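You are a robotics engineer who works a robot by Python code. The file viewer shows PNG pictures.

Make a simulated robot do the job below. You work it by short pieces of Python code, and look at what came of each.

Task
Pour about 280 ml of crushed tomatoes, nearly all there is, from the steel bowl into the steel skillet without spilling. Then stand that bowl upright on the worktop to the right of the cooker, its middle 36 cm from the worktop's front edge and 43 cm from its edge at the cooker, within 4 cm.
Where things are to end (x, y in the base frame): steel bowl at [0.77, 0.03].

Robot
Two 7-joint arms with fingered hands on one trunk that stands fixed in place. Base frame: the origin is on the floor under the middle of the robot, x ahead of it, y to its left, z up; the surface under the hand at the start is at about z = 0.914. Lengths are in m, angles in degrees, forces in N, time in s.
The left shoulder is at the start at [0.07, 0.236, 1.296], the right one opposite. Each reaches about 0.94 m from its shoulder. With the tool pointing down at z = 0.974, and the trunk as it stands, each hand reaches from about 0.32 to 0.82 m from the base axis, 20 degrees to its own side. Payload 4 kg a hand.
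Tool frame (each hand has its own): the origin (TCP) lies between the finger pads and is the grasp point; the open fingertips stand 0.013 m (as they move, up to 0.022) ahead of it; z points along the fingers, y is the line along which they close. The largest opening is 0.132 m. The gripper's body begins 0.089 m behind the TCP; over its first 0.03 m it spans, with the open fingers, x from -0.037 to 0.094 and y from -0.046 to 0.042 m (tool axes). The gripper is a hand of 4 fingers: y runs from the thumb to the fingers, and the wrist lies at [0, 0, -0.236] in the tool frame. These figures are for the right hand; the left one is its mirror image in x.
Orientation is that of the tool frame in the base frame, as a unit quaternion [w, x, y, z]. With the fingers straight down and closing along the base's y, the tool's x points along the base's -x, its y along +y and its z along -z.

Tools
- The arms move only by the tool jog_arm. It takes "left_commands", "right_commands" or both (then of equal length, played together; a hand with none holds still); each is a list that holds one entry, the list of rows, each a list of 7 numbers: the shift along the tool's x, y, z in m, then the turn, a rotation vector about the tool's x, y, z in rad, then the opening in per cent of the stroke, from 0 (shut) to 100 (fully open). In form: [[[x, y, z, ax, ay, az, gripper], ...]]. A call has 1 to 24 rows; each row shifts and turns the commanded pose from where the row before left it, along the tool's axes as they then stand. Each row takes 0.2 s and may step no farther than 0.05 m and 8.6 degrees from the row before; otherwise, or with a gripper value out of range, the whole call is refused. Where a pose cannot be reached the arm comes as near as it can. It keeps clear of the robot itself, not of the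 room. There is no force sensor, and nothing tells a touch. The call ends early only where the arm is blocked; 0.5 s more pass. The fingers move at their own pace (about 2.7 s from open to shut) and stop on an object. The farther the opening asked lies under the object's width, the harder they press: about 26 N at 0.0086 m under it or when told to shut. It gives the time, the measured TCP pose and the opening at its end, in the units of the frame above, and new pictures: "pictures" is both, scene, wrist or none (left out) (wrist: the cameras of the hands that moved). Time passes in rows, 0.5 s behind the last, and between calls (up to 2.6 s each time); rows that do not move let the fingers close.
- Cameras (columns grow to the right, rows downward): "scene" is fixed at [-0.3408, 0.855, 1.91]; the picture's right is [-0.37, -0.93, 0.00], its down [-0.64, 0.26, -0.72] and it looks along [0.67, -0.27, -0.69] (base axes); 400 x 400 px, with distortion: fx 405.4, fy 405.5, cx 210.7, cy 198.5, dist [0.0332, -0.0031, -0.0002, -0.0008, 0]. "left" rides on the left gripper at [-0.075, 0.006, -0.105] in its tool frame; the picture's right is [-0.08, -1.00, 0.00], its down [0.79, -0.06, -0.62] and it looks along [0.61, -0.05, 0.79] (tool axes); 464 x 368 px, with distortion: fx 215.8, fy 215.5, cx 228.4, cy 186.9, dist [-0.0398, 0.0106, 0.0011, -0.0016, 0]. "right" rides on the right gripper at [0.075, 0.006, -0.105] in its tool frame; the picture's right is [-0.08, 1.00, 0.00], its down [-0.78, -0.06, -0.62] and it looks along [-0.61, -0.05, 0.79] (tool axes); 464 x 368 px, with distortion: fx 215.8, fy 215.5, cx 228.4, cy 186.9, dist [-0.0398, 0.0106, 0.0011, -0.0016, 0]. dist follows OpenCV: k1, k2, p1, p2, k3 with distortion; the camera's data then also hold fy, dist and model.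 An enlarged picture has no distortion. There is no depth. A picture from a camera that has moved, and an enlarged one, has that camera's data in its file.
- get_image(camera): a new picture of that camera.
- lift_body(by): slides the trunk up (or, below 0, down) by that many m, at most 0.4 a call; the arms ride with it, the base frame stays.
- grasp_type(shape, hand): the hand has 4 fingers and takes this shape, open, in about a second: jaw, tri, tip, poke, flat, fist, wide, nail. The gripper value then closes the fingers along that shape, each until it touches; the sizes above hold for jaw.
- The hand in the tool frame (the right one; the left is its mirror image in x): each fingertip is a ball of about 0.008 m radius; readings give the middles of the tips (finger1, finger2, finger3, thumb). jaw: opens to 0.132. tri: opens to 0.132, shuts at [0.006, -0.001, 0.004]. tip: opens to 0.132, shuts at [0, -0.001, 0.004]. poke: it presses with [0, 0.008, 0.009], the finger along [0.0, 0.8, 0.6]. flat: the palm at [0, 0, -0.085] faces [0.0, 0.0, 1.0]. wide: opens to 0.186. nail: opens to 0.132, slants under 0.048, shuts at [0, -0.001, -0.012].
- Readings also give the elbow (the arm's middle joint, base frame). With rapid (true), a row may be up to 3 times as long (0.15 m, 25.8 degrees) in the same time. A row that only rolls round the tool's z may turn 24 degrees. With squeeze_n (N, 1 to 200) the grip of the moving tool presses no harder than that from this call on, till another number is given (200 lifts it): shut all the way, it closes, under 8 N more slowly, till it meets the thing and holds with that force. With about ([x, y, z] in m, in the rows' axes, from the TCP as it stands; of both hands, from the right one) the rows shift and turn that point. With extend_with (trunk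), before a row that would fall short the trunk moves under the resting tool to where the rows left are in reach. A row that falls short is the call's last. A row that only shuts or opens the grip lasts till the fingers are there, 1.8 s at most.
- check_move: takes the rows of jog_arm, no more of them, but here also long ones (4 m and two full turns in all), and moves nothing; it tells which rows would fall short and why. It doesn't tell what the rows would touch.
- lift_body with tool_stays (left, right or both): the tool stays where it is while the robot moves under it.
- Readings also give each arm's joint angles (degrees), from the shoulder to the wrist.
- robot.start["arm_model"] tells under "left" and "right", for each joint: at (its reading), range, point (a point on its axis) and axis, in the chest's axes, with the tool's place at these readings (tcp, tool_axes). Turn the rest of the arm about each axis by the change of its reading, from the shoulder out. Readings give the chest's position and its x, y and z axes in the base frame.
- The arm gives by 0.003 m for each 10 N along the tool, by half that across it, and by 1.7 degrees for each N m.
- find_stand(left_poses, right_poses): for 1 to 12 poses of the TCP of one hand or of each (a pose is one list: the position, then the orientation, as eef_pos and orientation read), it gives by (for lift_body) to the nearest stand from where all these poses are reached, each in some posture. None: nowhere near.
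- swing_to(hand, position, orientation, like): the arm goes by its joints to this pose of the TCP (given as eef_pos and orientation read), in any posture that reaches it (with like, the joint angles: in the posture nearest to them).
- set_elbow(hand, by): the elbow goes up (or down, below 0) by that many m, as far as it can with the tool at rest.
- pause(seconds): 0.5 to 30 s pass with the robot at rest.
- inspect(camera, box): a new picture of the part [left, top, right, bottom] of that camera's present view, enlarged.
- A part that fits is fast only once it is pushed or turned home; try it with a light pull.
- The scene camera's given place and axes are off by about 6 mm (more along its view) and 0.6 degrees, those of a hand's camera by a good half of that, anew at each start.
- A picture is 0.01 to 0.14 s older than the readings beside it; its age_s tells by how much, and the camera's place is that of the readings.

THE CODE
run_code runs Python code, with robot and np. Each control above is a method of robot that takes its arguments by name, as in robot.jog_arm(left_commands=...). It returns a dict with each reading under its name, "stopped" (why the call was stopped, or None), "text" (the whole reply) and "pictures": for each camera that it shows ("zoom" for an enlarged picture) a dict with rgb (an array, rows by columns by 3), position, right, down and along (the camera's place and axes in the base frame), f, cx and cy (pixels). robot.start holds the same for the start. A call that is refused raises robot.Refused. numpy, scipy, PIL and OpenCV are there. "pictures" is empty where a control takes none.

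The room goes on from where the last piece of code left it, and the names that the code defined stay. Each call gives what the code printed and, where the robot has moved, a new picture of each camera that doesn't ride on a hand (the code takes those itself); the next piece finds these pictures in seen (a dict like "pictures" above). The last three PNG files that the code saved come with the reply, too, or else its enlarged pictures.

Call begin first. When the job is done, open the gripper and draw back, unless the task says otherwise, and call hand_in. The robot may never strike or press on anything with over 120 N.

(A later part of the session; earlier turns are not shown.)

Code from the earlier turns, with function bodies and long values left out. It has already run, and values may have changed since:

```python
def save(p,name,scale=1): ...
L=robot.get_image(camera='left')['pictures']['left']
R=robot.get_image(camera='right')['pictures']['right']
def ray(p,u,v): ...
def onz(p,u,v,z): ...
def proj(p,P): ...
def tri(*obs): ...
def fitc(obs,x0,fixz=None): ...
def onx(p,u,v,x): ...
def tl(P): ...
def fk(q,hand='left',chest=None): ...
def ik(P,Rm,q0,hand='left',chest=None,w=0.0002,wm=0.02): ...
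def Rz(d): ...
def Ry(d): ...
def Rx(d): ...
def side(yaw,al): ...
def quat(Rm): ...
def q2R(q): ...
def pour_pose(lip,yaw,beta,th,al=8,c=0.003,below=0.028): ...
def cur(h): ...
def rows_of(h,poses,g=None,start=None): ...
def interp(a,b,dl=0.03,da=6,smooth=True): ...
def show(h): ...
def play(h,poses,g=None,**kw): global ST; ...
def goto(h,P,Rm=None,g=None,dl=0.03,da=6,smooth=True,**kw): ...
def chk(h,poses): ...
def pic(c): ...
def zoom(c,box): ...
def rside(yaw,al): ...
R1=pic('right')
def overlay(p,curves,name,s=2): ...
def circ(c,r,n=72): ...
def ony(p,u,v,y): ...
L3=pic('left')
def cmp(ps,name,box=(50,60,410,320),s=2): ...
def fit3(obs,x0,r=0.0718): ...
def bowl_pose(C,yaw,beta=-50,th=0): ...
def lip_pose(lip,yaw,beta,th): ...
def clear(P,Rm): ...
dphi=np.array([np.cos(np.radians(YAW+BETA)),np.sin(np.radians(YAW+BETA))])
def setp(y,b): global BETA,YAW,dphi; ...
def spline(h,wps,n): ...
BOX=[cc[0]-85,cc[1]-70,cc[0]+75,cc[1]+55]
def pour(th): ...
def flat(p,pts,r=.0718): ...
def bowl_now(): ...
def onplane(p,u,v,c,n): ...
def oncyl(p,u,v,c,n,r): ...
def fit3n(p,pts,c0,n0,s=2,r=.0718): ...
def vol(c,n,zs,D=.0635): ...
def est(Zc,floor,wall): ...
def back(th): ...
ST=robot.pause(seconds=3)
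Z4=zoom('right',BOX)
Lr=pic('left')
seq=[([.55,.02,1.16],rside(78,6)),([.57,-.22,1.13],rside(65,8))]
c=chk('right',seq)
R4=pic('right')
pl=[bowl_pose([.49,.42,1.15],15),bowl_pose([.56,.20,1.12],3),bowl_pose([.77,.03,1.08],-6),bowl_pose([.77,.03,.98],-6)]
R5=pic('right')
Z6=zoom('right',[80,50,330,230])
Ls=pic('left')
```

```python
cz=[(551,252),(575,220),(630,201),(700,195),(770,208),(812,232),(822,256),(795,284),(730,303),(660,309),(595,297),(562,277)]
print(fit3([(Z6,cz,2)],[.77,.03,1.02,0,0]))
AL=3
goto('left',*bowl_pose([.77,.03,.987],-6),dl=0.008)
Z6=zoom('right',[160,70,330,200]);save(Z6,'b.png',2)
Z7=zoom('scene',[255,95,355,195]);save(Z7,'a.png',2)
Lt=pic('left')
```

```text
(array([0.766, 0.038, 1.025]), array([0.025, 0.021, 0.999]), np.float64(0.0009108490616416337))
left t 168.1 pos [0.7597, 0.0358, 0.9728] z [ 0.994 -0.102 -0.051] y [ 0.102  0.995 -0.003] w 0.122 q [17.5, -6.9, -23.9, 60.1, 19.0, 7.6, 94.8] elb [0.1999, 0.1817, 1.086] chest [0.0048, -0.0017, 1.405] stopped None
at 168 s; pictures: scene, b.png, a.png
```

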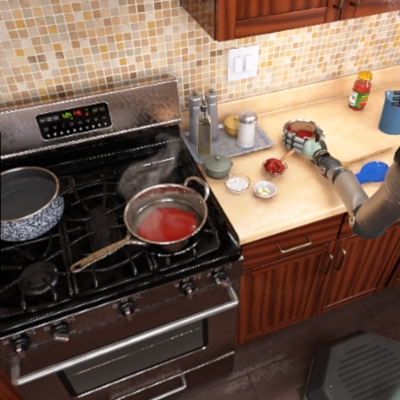

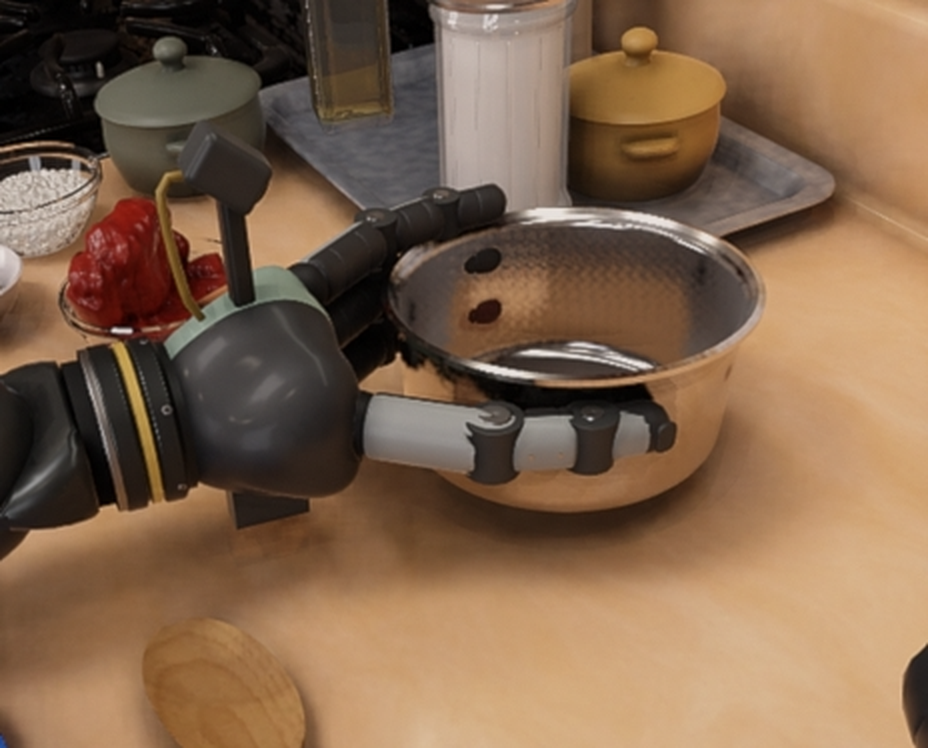

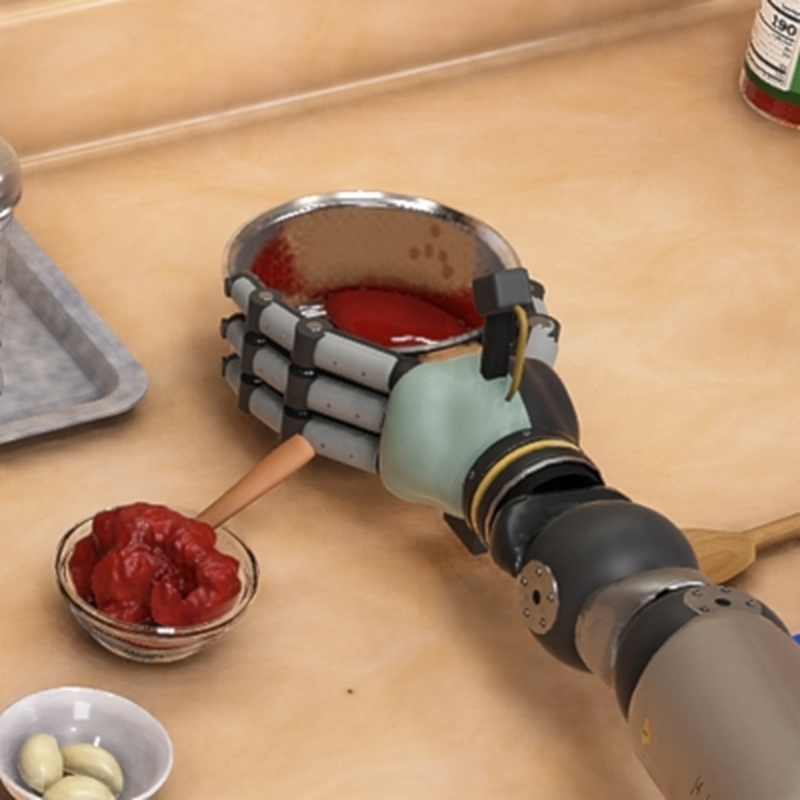

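```python
P,Rm=cur('left')
goto('left',P+[0,0,-.007],Rm,dl=0.003)
Lu=pic('left')
goto('left',P+[0,0,-.0105],Rm,dl=0.002)
Lv=pic('left')
cmp([Lt,Lu,Lv],'a.png',s=1.6)
Z6=zoom('right',[160,70,330,200]);save(Z6,'b.png',2);print(ST['left_fingertips'])
```

```text
left t 169.2 pos [0.7597, 0.0364, 0.9676] z [ 0.993 -0.103 -0.051] y [ 0.103  0.995 -0.004] w 0.1217 q [17.7, -7.2, -23.7, 58.6, 19.0, 8.8, 95.0] elb [0.201, 0.1803, 1.0902] chest [0.0049, -0.0017, 1.405] stopped None
left t 170.6 pos [0.7601, 0.0357, 0.9636] z [ 0.994 -0.1   -0.045] y [0.1   0.995 0.002] w 0.1217 q [18.2, -7.6, -23.5, 56.8, 19.1, 10.3, 94.9] elb [0.2025, 0.1763, 1.0879] chest [0.0038, -0.0019, 1.4065] stopped None
[[-0.023, 0.0714, 0.0045], [-0.0002, 0.071, 0.005], [0.0233, 0.0683, 0.0054], [0.0001, -0.0715, 0.0031]]
at 171 s; pictures: scene, a.png, b.png
```

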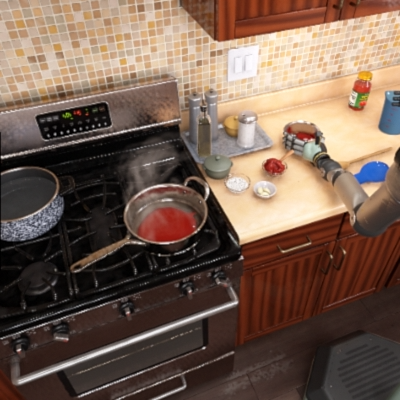

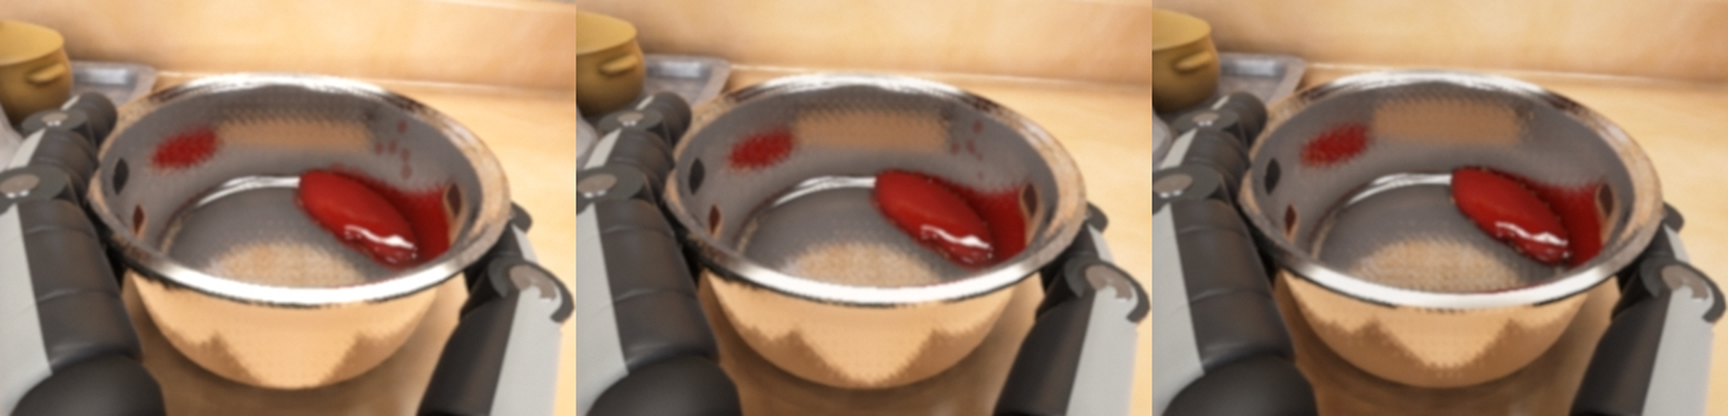

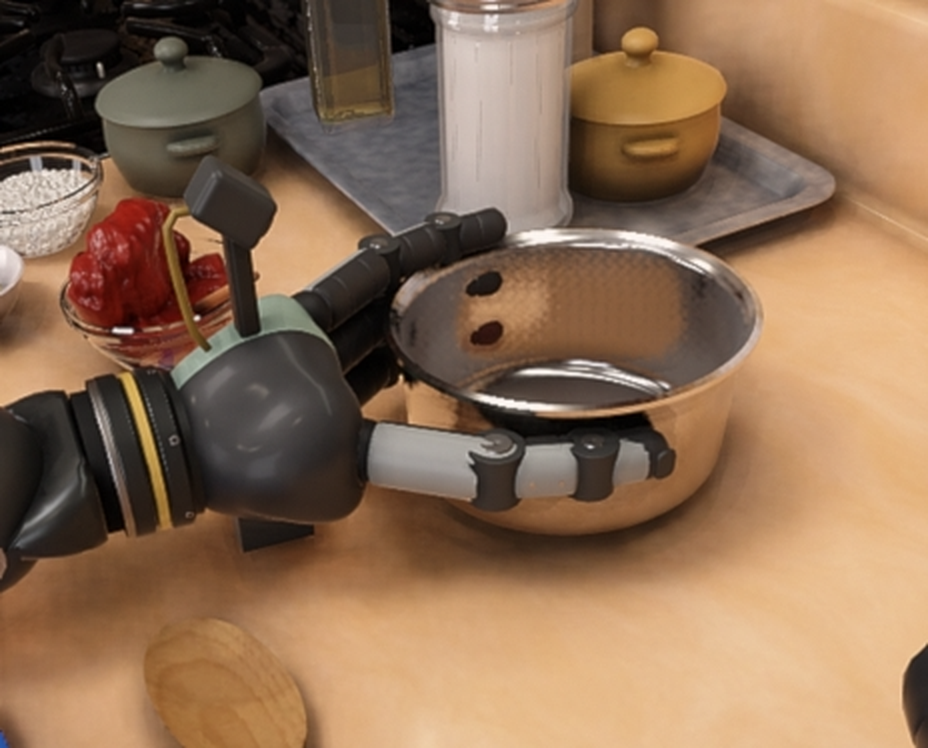

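```python
P,Rm=cur('left')
play('left',[(P,Rm)]*3,g=90)
print(ST['left_fingertips'])
save(pic('left'),'a.png',2)
Z6=zoom('right',[160,70,330,200]);save(Z6,'b.png',2)
Z7=zoom('scene',[255,95,355,195]);save(Z7,'c.png',2)
```

```text
left t 173.3 pos [0.759, 0.0348, 0.9606] z [ 0.994 -0.102 -0.048] y [ 0.102  0.995 -0.002] w 0.1673 q [18.1, -7.6, -23.4, 56.8, 18.9, 10.1, 95.1] elb [0.2025, 0.1763, 1.0879] chest [0.0038, -0.0032, 1.4049] stopped None
[[-0.0221, 0.0926, -0.0063], [0.0003, 0.0906, -0.0057], [0.0225, 0.0907, -0.0062], [-0.0002, -0.0931, -0.0078]]
at 173 s; pictures: scene, a.png, b.png, c.png
```

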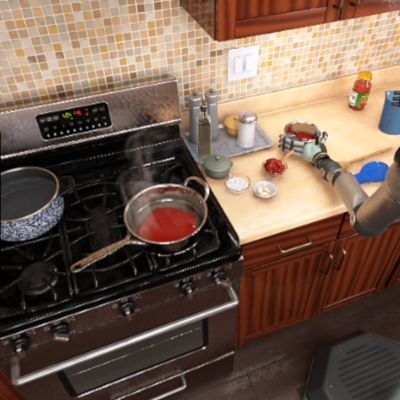

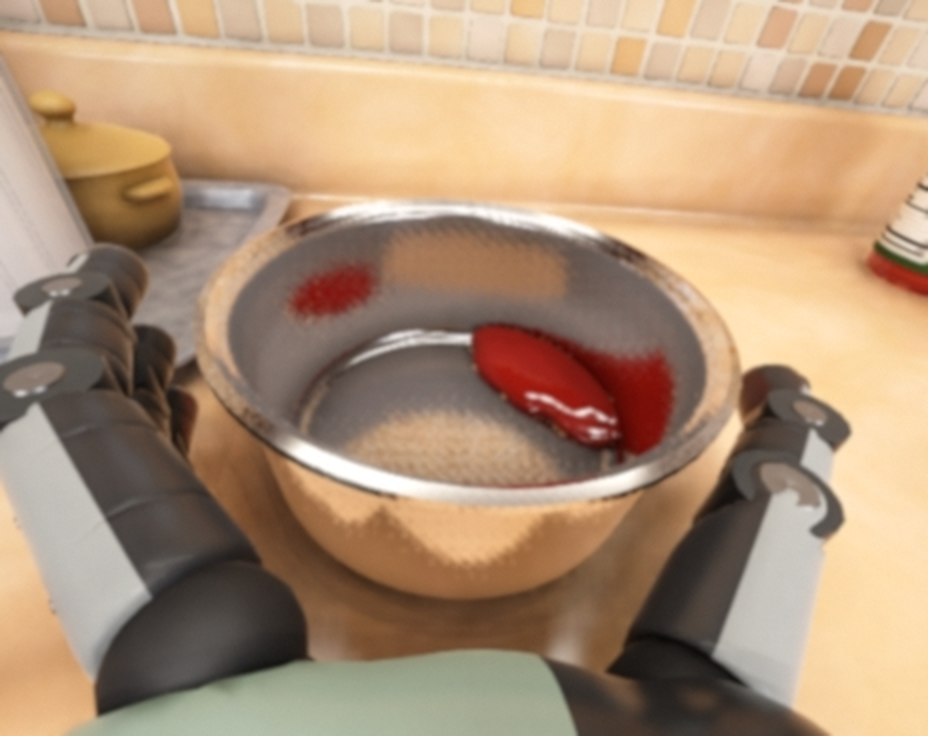

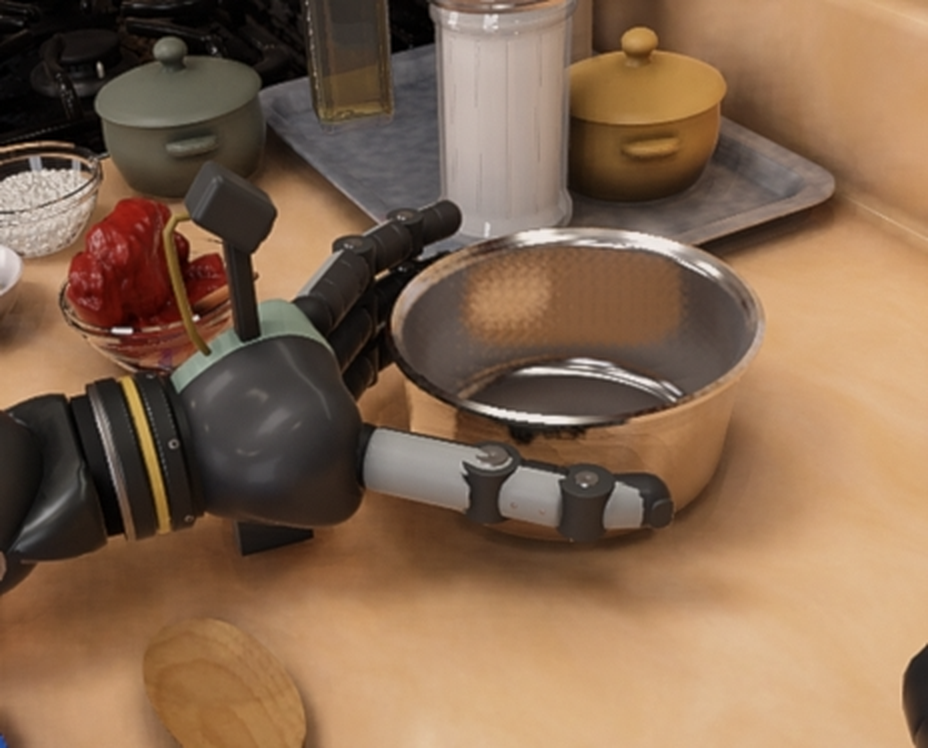

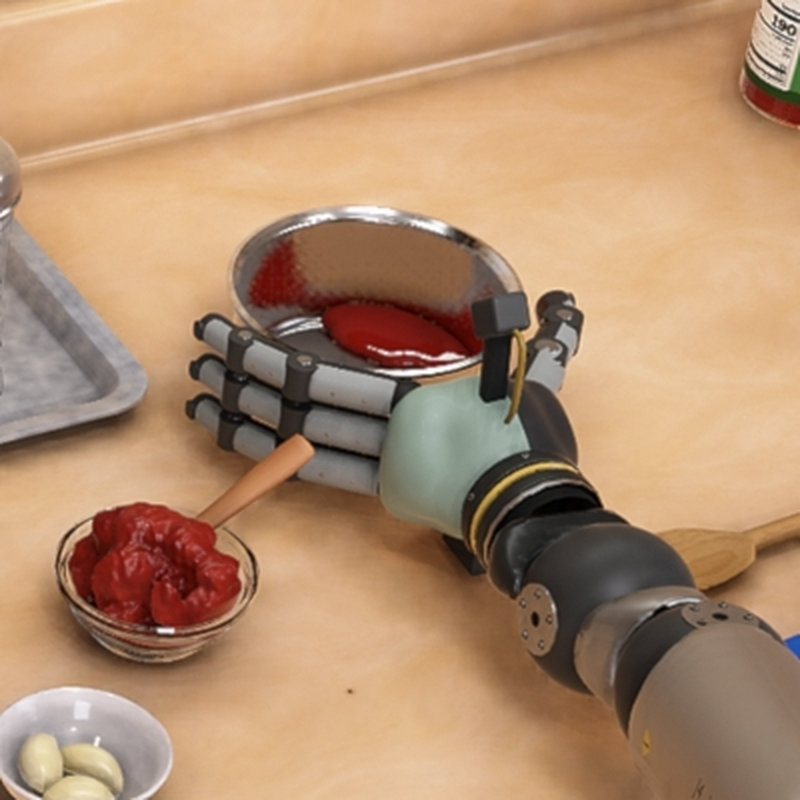

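```python
P,Rm=cur('left')
goto('left',P+[-.006,-.002,.003],Rm,dl=0.004)
goto('left',P+[-.008,-.002,.11],Rm,dl=0.015)
Lw=pic('left');overlay(Lw,[circ([.77,.03,.9805],.0718)],'a.png')
t=([.56,.22,1.17],side(5,10))
c=chk('left',[([.70,.07,1.15],side(-3,8)),t])
if c['text'].startswith('every'): play('left',spline('left',[([.70,.07,1.15],side(-3,8)),t],14),g=100)
Z6=zoom('right',[160,70,330,200]);overlay(Z6,[circ([.77,.03,.984],.0718)],'b.png')
Z8=zoom('scene',[90,90,400,290]);save(Z8,'c.png',2)
```

```text
left t 174.4 pos [0.7538, 0.0336, 0.9626] z [ 0.994 -0.102 -0.051] y [ 0.102  0.995 -0.003] w 0.1673 q [16.8, -7.4, -23.7, 58.9, 19.1, 9.3, 94.6] elb [0.1997, 0.1783, 1.0851] chest [0.0038, -0.0031, 1.4049] stopped None
left t 176.8 pos [0.7485, 0.0324, 1.0717] z [ 0.993 -0.103 -0.051] y [ 0.103  0.995 -0.004] w 0.1673 q [13.8, -5.3, -25.5, 81.3, 20.3, -8.8, 89.4] elb [0.1804, 0.1908, 1.0788] chest [0.0048, -0.0012, 1.406] stopped None
every row is in reach
left fingertips at the last pose, as now bent (base frame): [[0.551, 0.312, 1.193], [0.547, 0.31, 1.17], [0.543, 0.31, 1.148], [0.561, 0.127, 1.171]]
left t 180.2 pos [0.5616, 0.2201, 1.1691] z [ 0.982  0.084 -0.169] y [-0.085  0.996  0.002] w 0.1849 q [-13.8, 10.0, -18.2, 135.5, 30.5, -37.8, 79.8] elb [0.0139, 0.2852, 1.0671] chest [0.0035, -0.0007, 1.4054] stopped None
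at 180 s; pictures: scene, a.png, b.png, c.png
```

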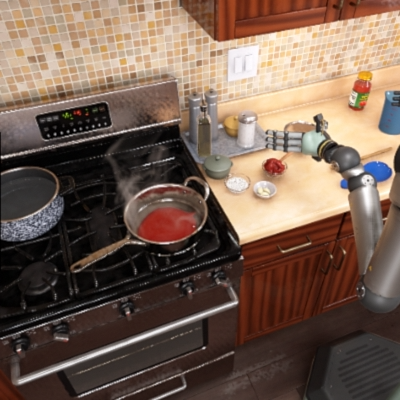

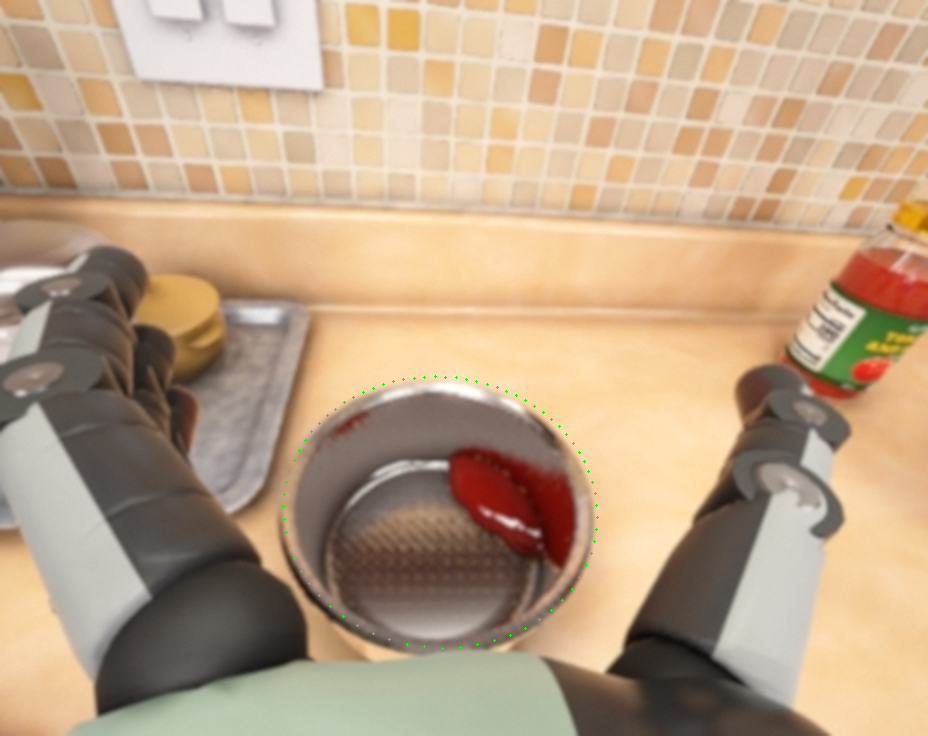

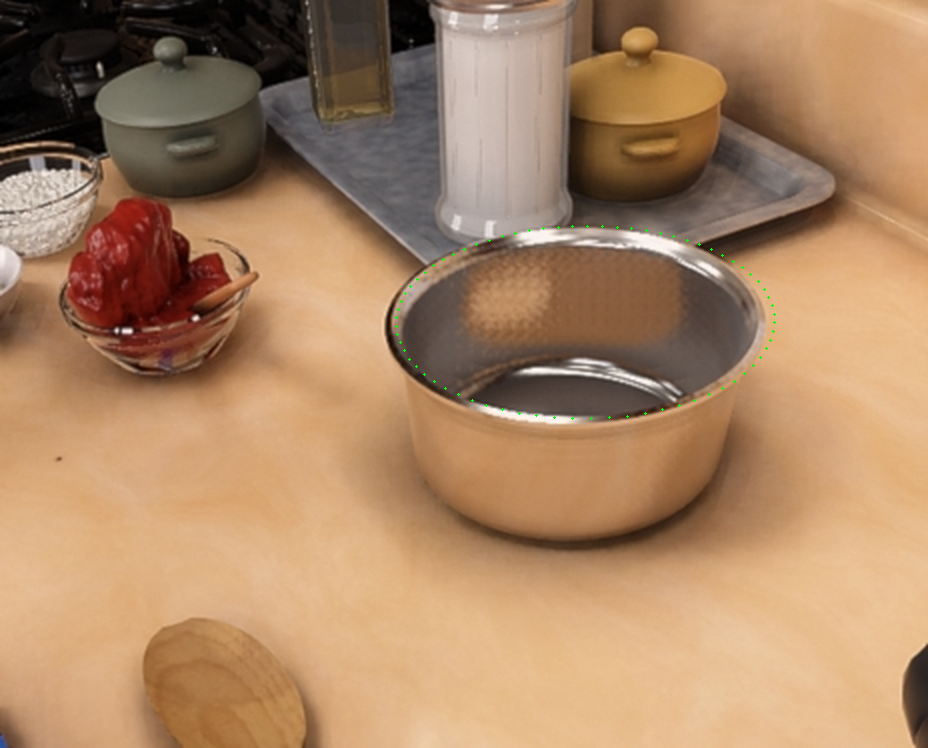

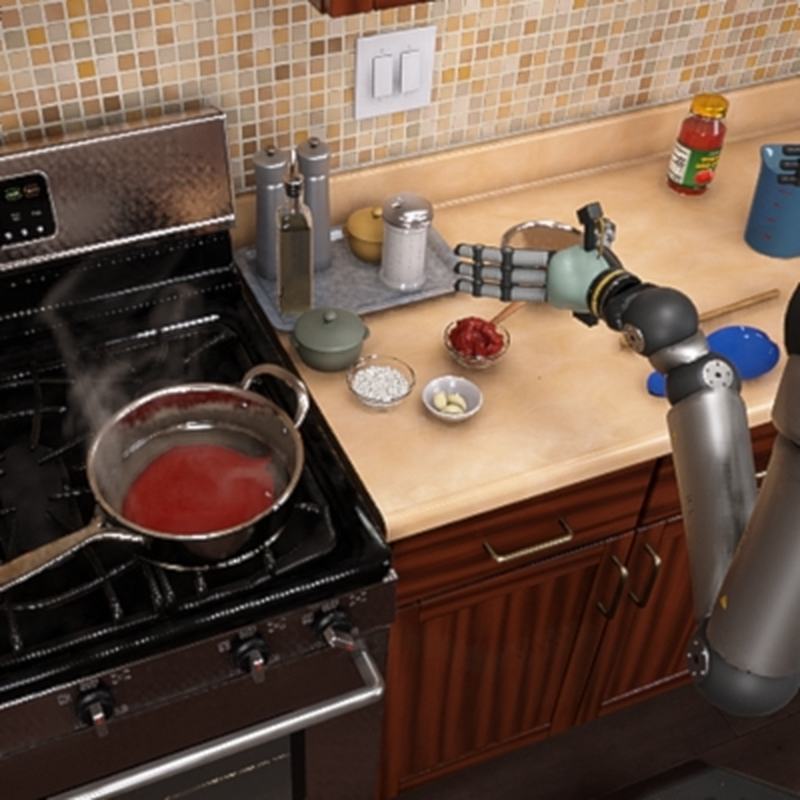

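```python
X=onz(Z6,59/2,459/2,.914);print('speck',X)
cc=proj(pic('right'),X)[0]
save(zoom('right',[cc[0]-35,cc[1]-28,cc[0]+35,cc[1]+28]),'a.png',2)
save(zoom('scene',[100,160,245,290]),'b.png',2)
print('bowl',flat(Lw,[(280,515),(300,450),(360,398),(440,379),(520,400),(575,450),(596,520),(570,590),(510,638),(380,642),(310,597)]))
```

```text
speck [0.573 0.152 0.914]
bowl [0.588 0.086 1.15 ]
at 180 s; pictures: a.png, b.png
```

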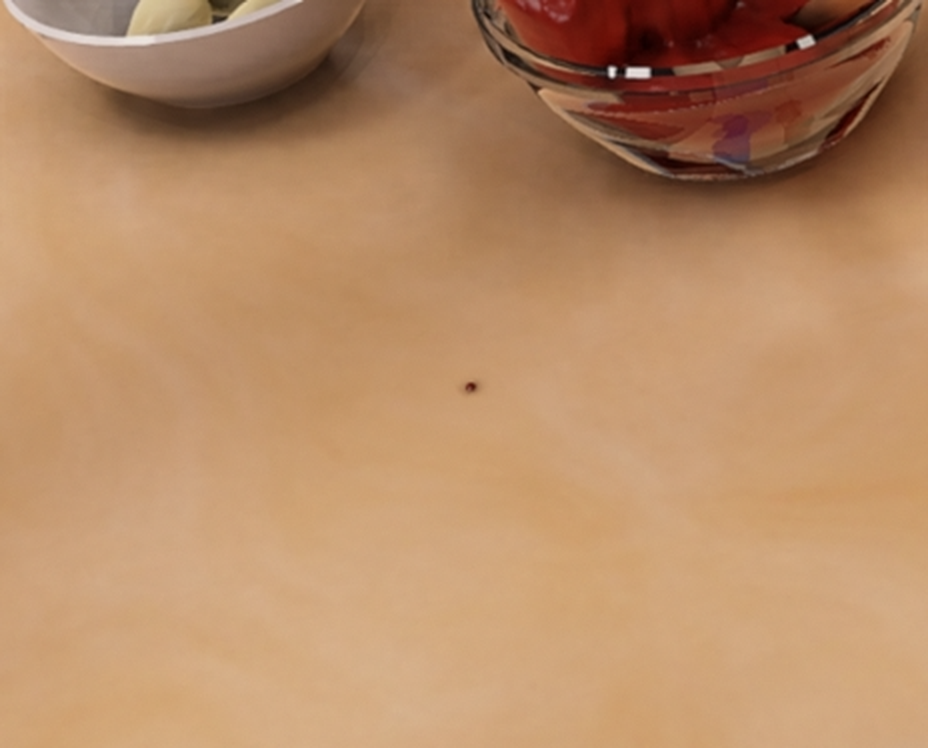

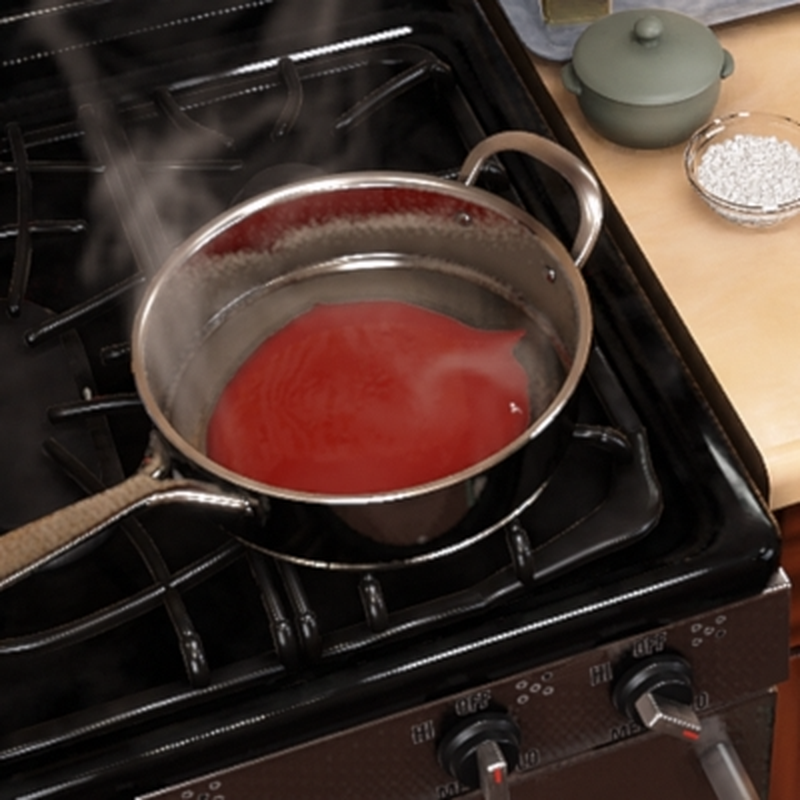

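```python
pw=[(280,515),(300,450),(360,398),(440,379),(520,400),(575,450),(596,520),(570,590),(510,638),(380,642),(310,597)]
pz=[(385,325),(410,278),(480,240),(570,227),(660,235),(735,268),(766,318),(745,368),(670,410),(570,425),(470,410),(405,372)]
print(fit3([(Lw,pw,2)],[.77,.03,.98,0,0]),fit3([(Z6,pz,2)],[.77,.03,.98,0,0]))
```

```text
(array([0.769, 0.032, 0.98 ]), array([0.004, 0.031, 1.   ]), np.float64(0.0003023730250871848)) (array([0.764, 0.028, 0.986]), array([-0.01 , -0.005,  1.   ]), np.float64(0.00030090356261717636))
at 180 s; pictures: none, as the robot has not moved
```

Request:
hand_in()

```text
Handed in.
```

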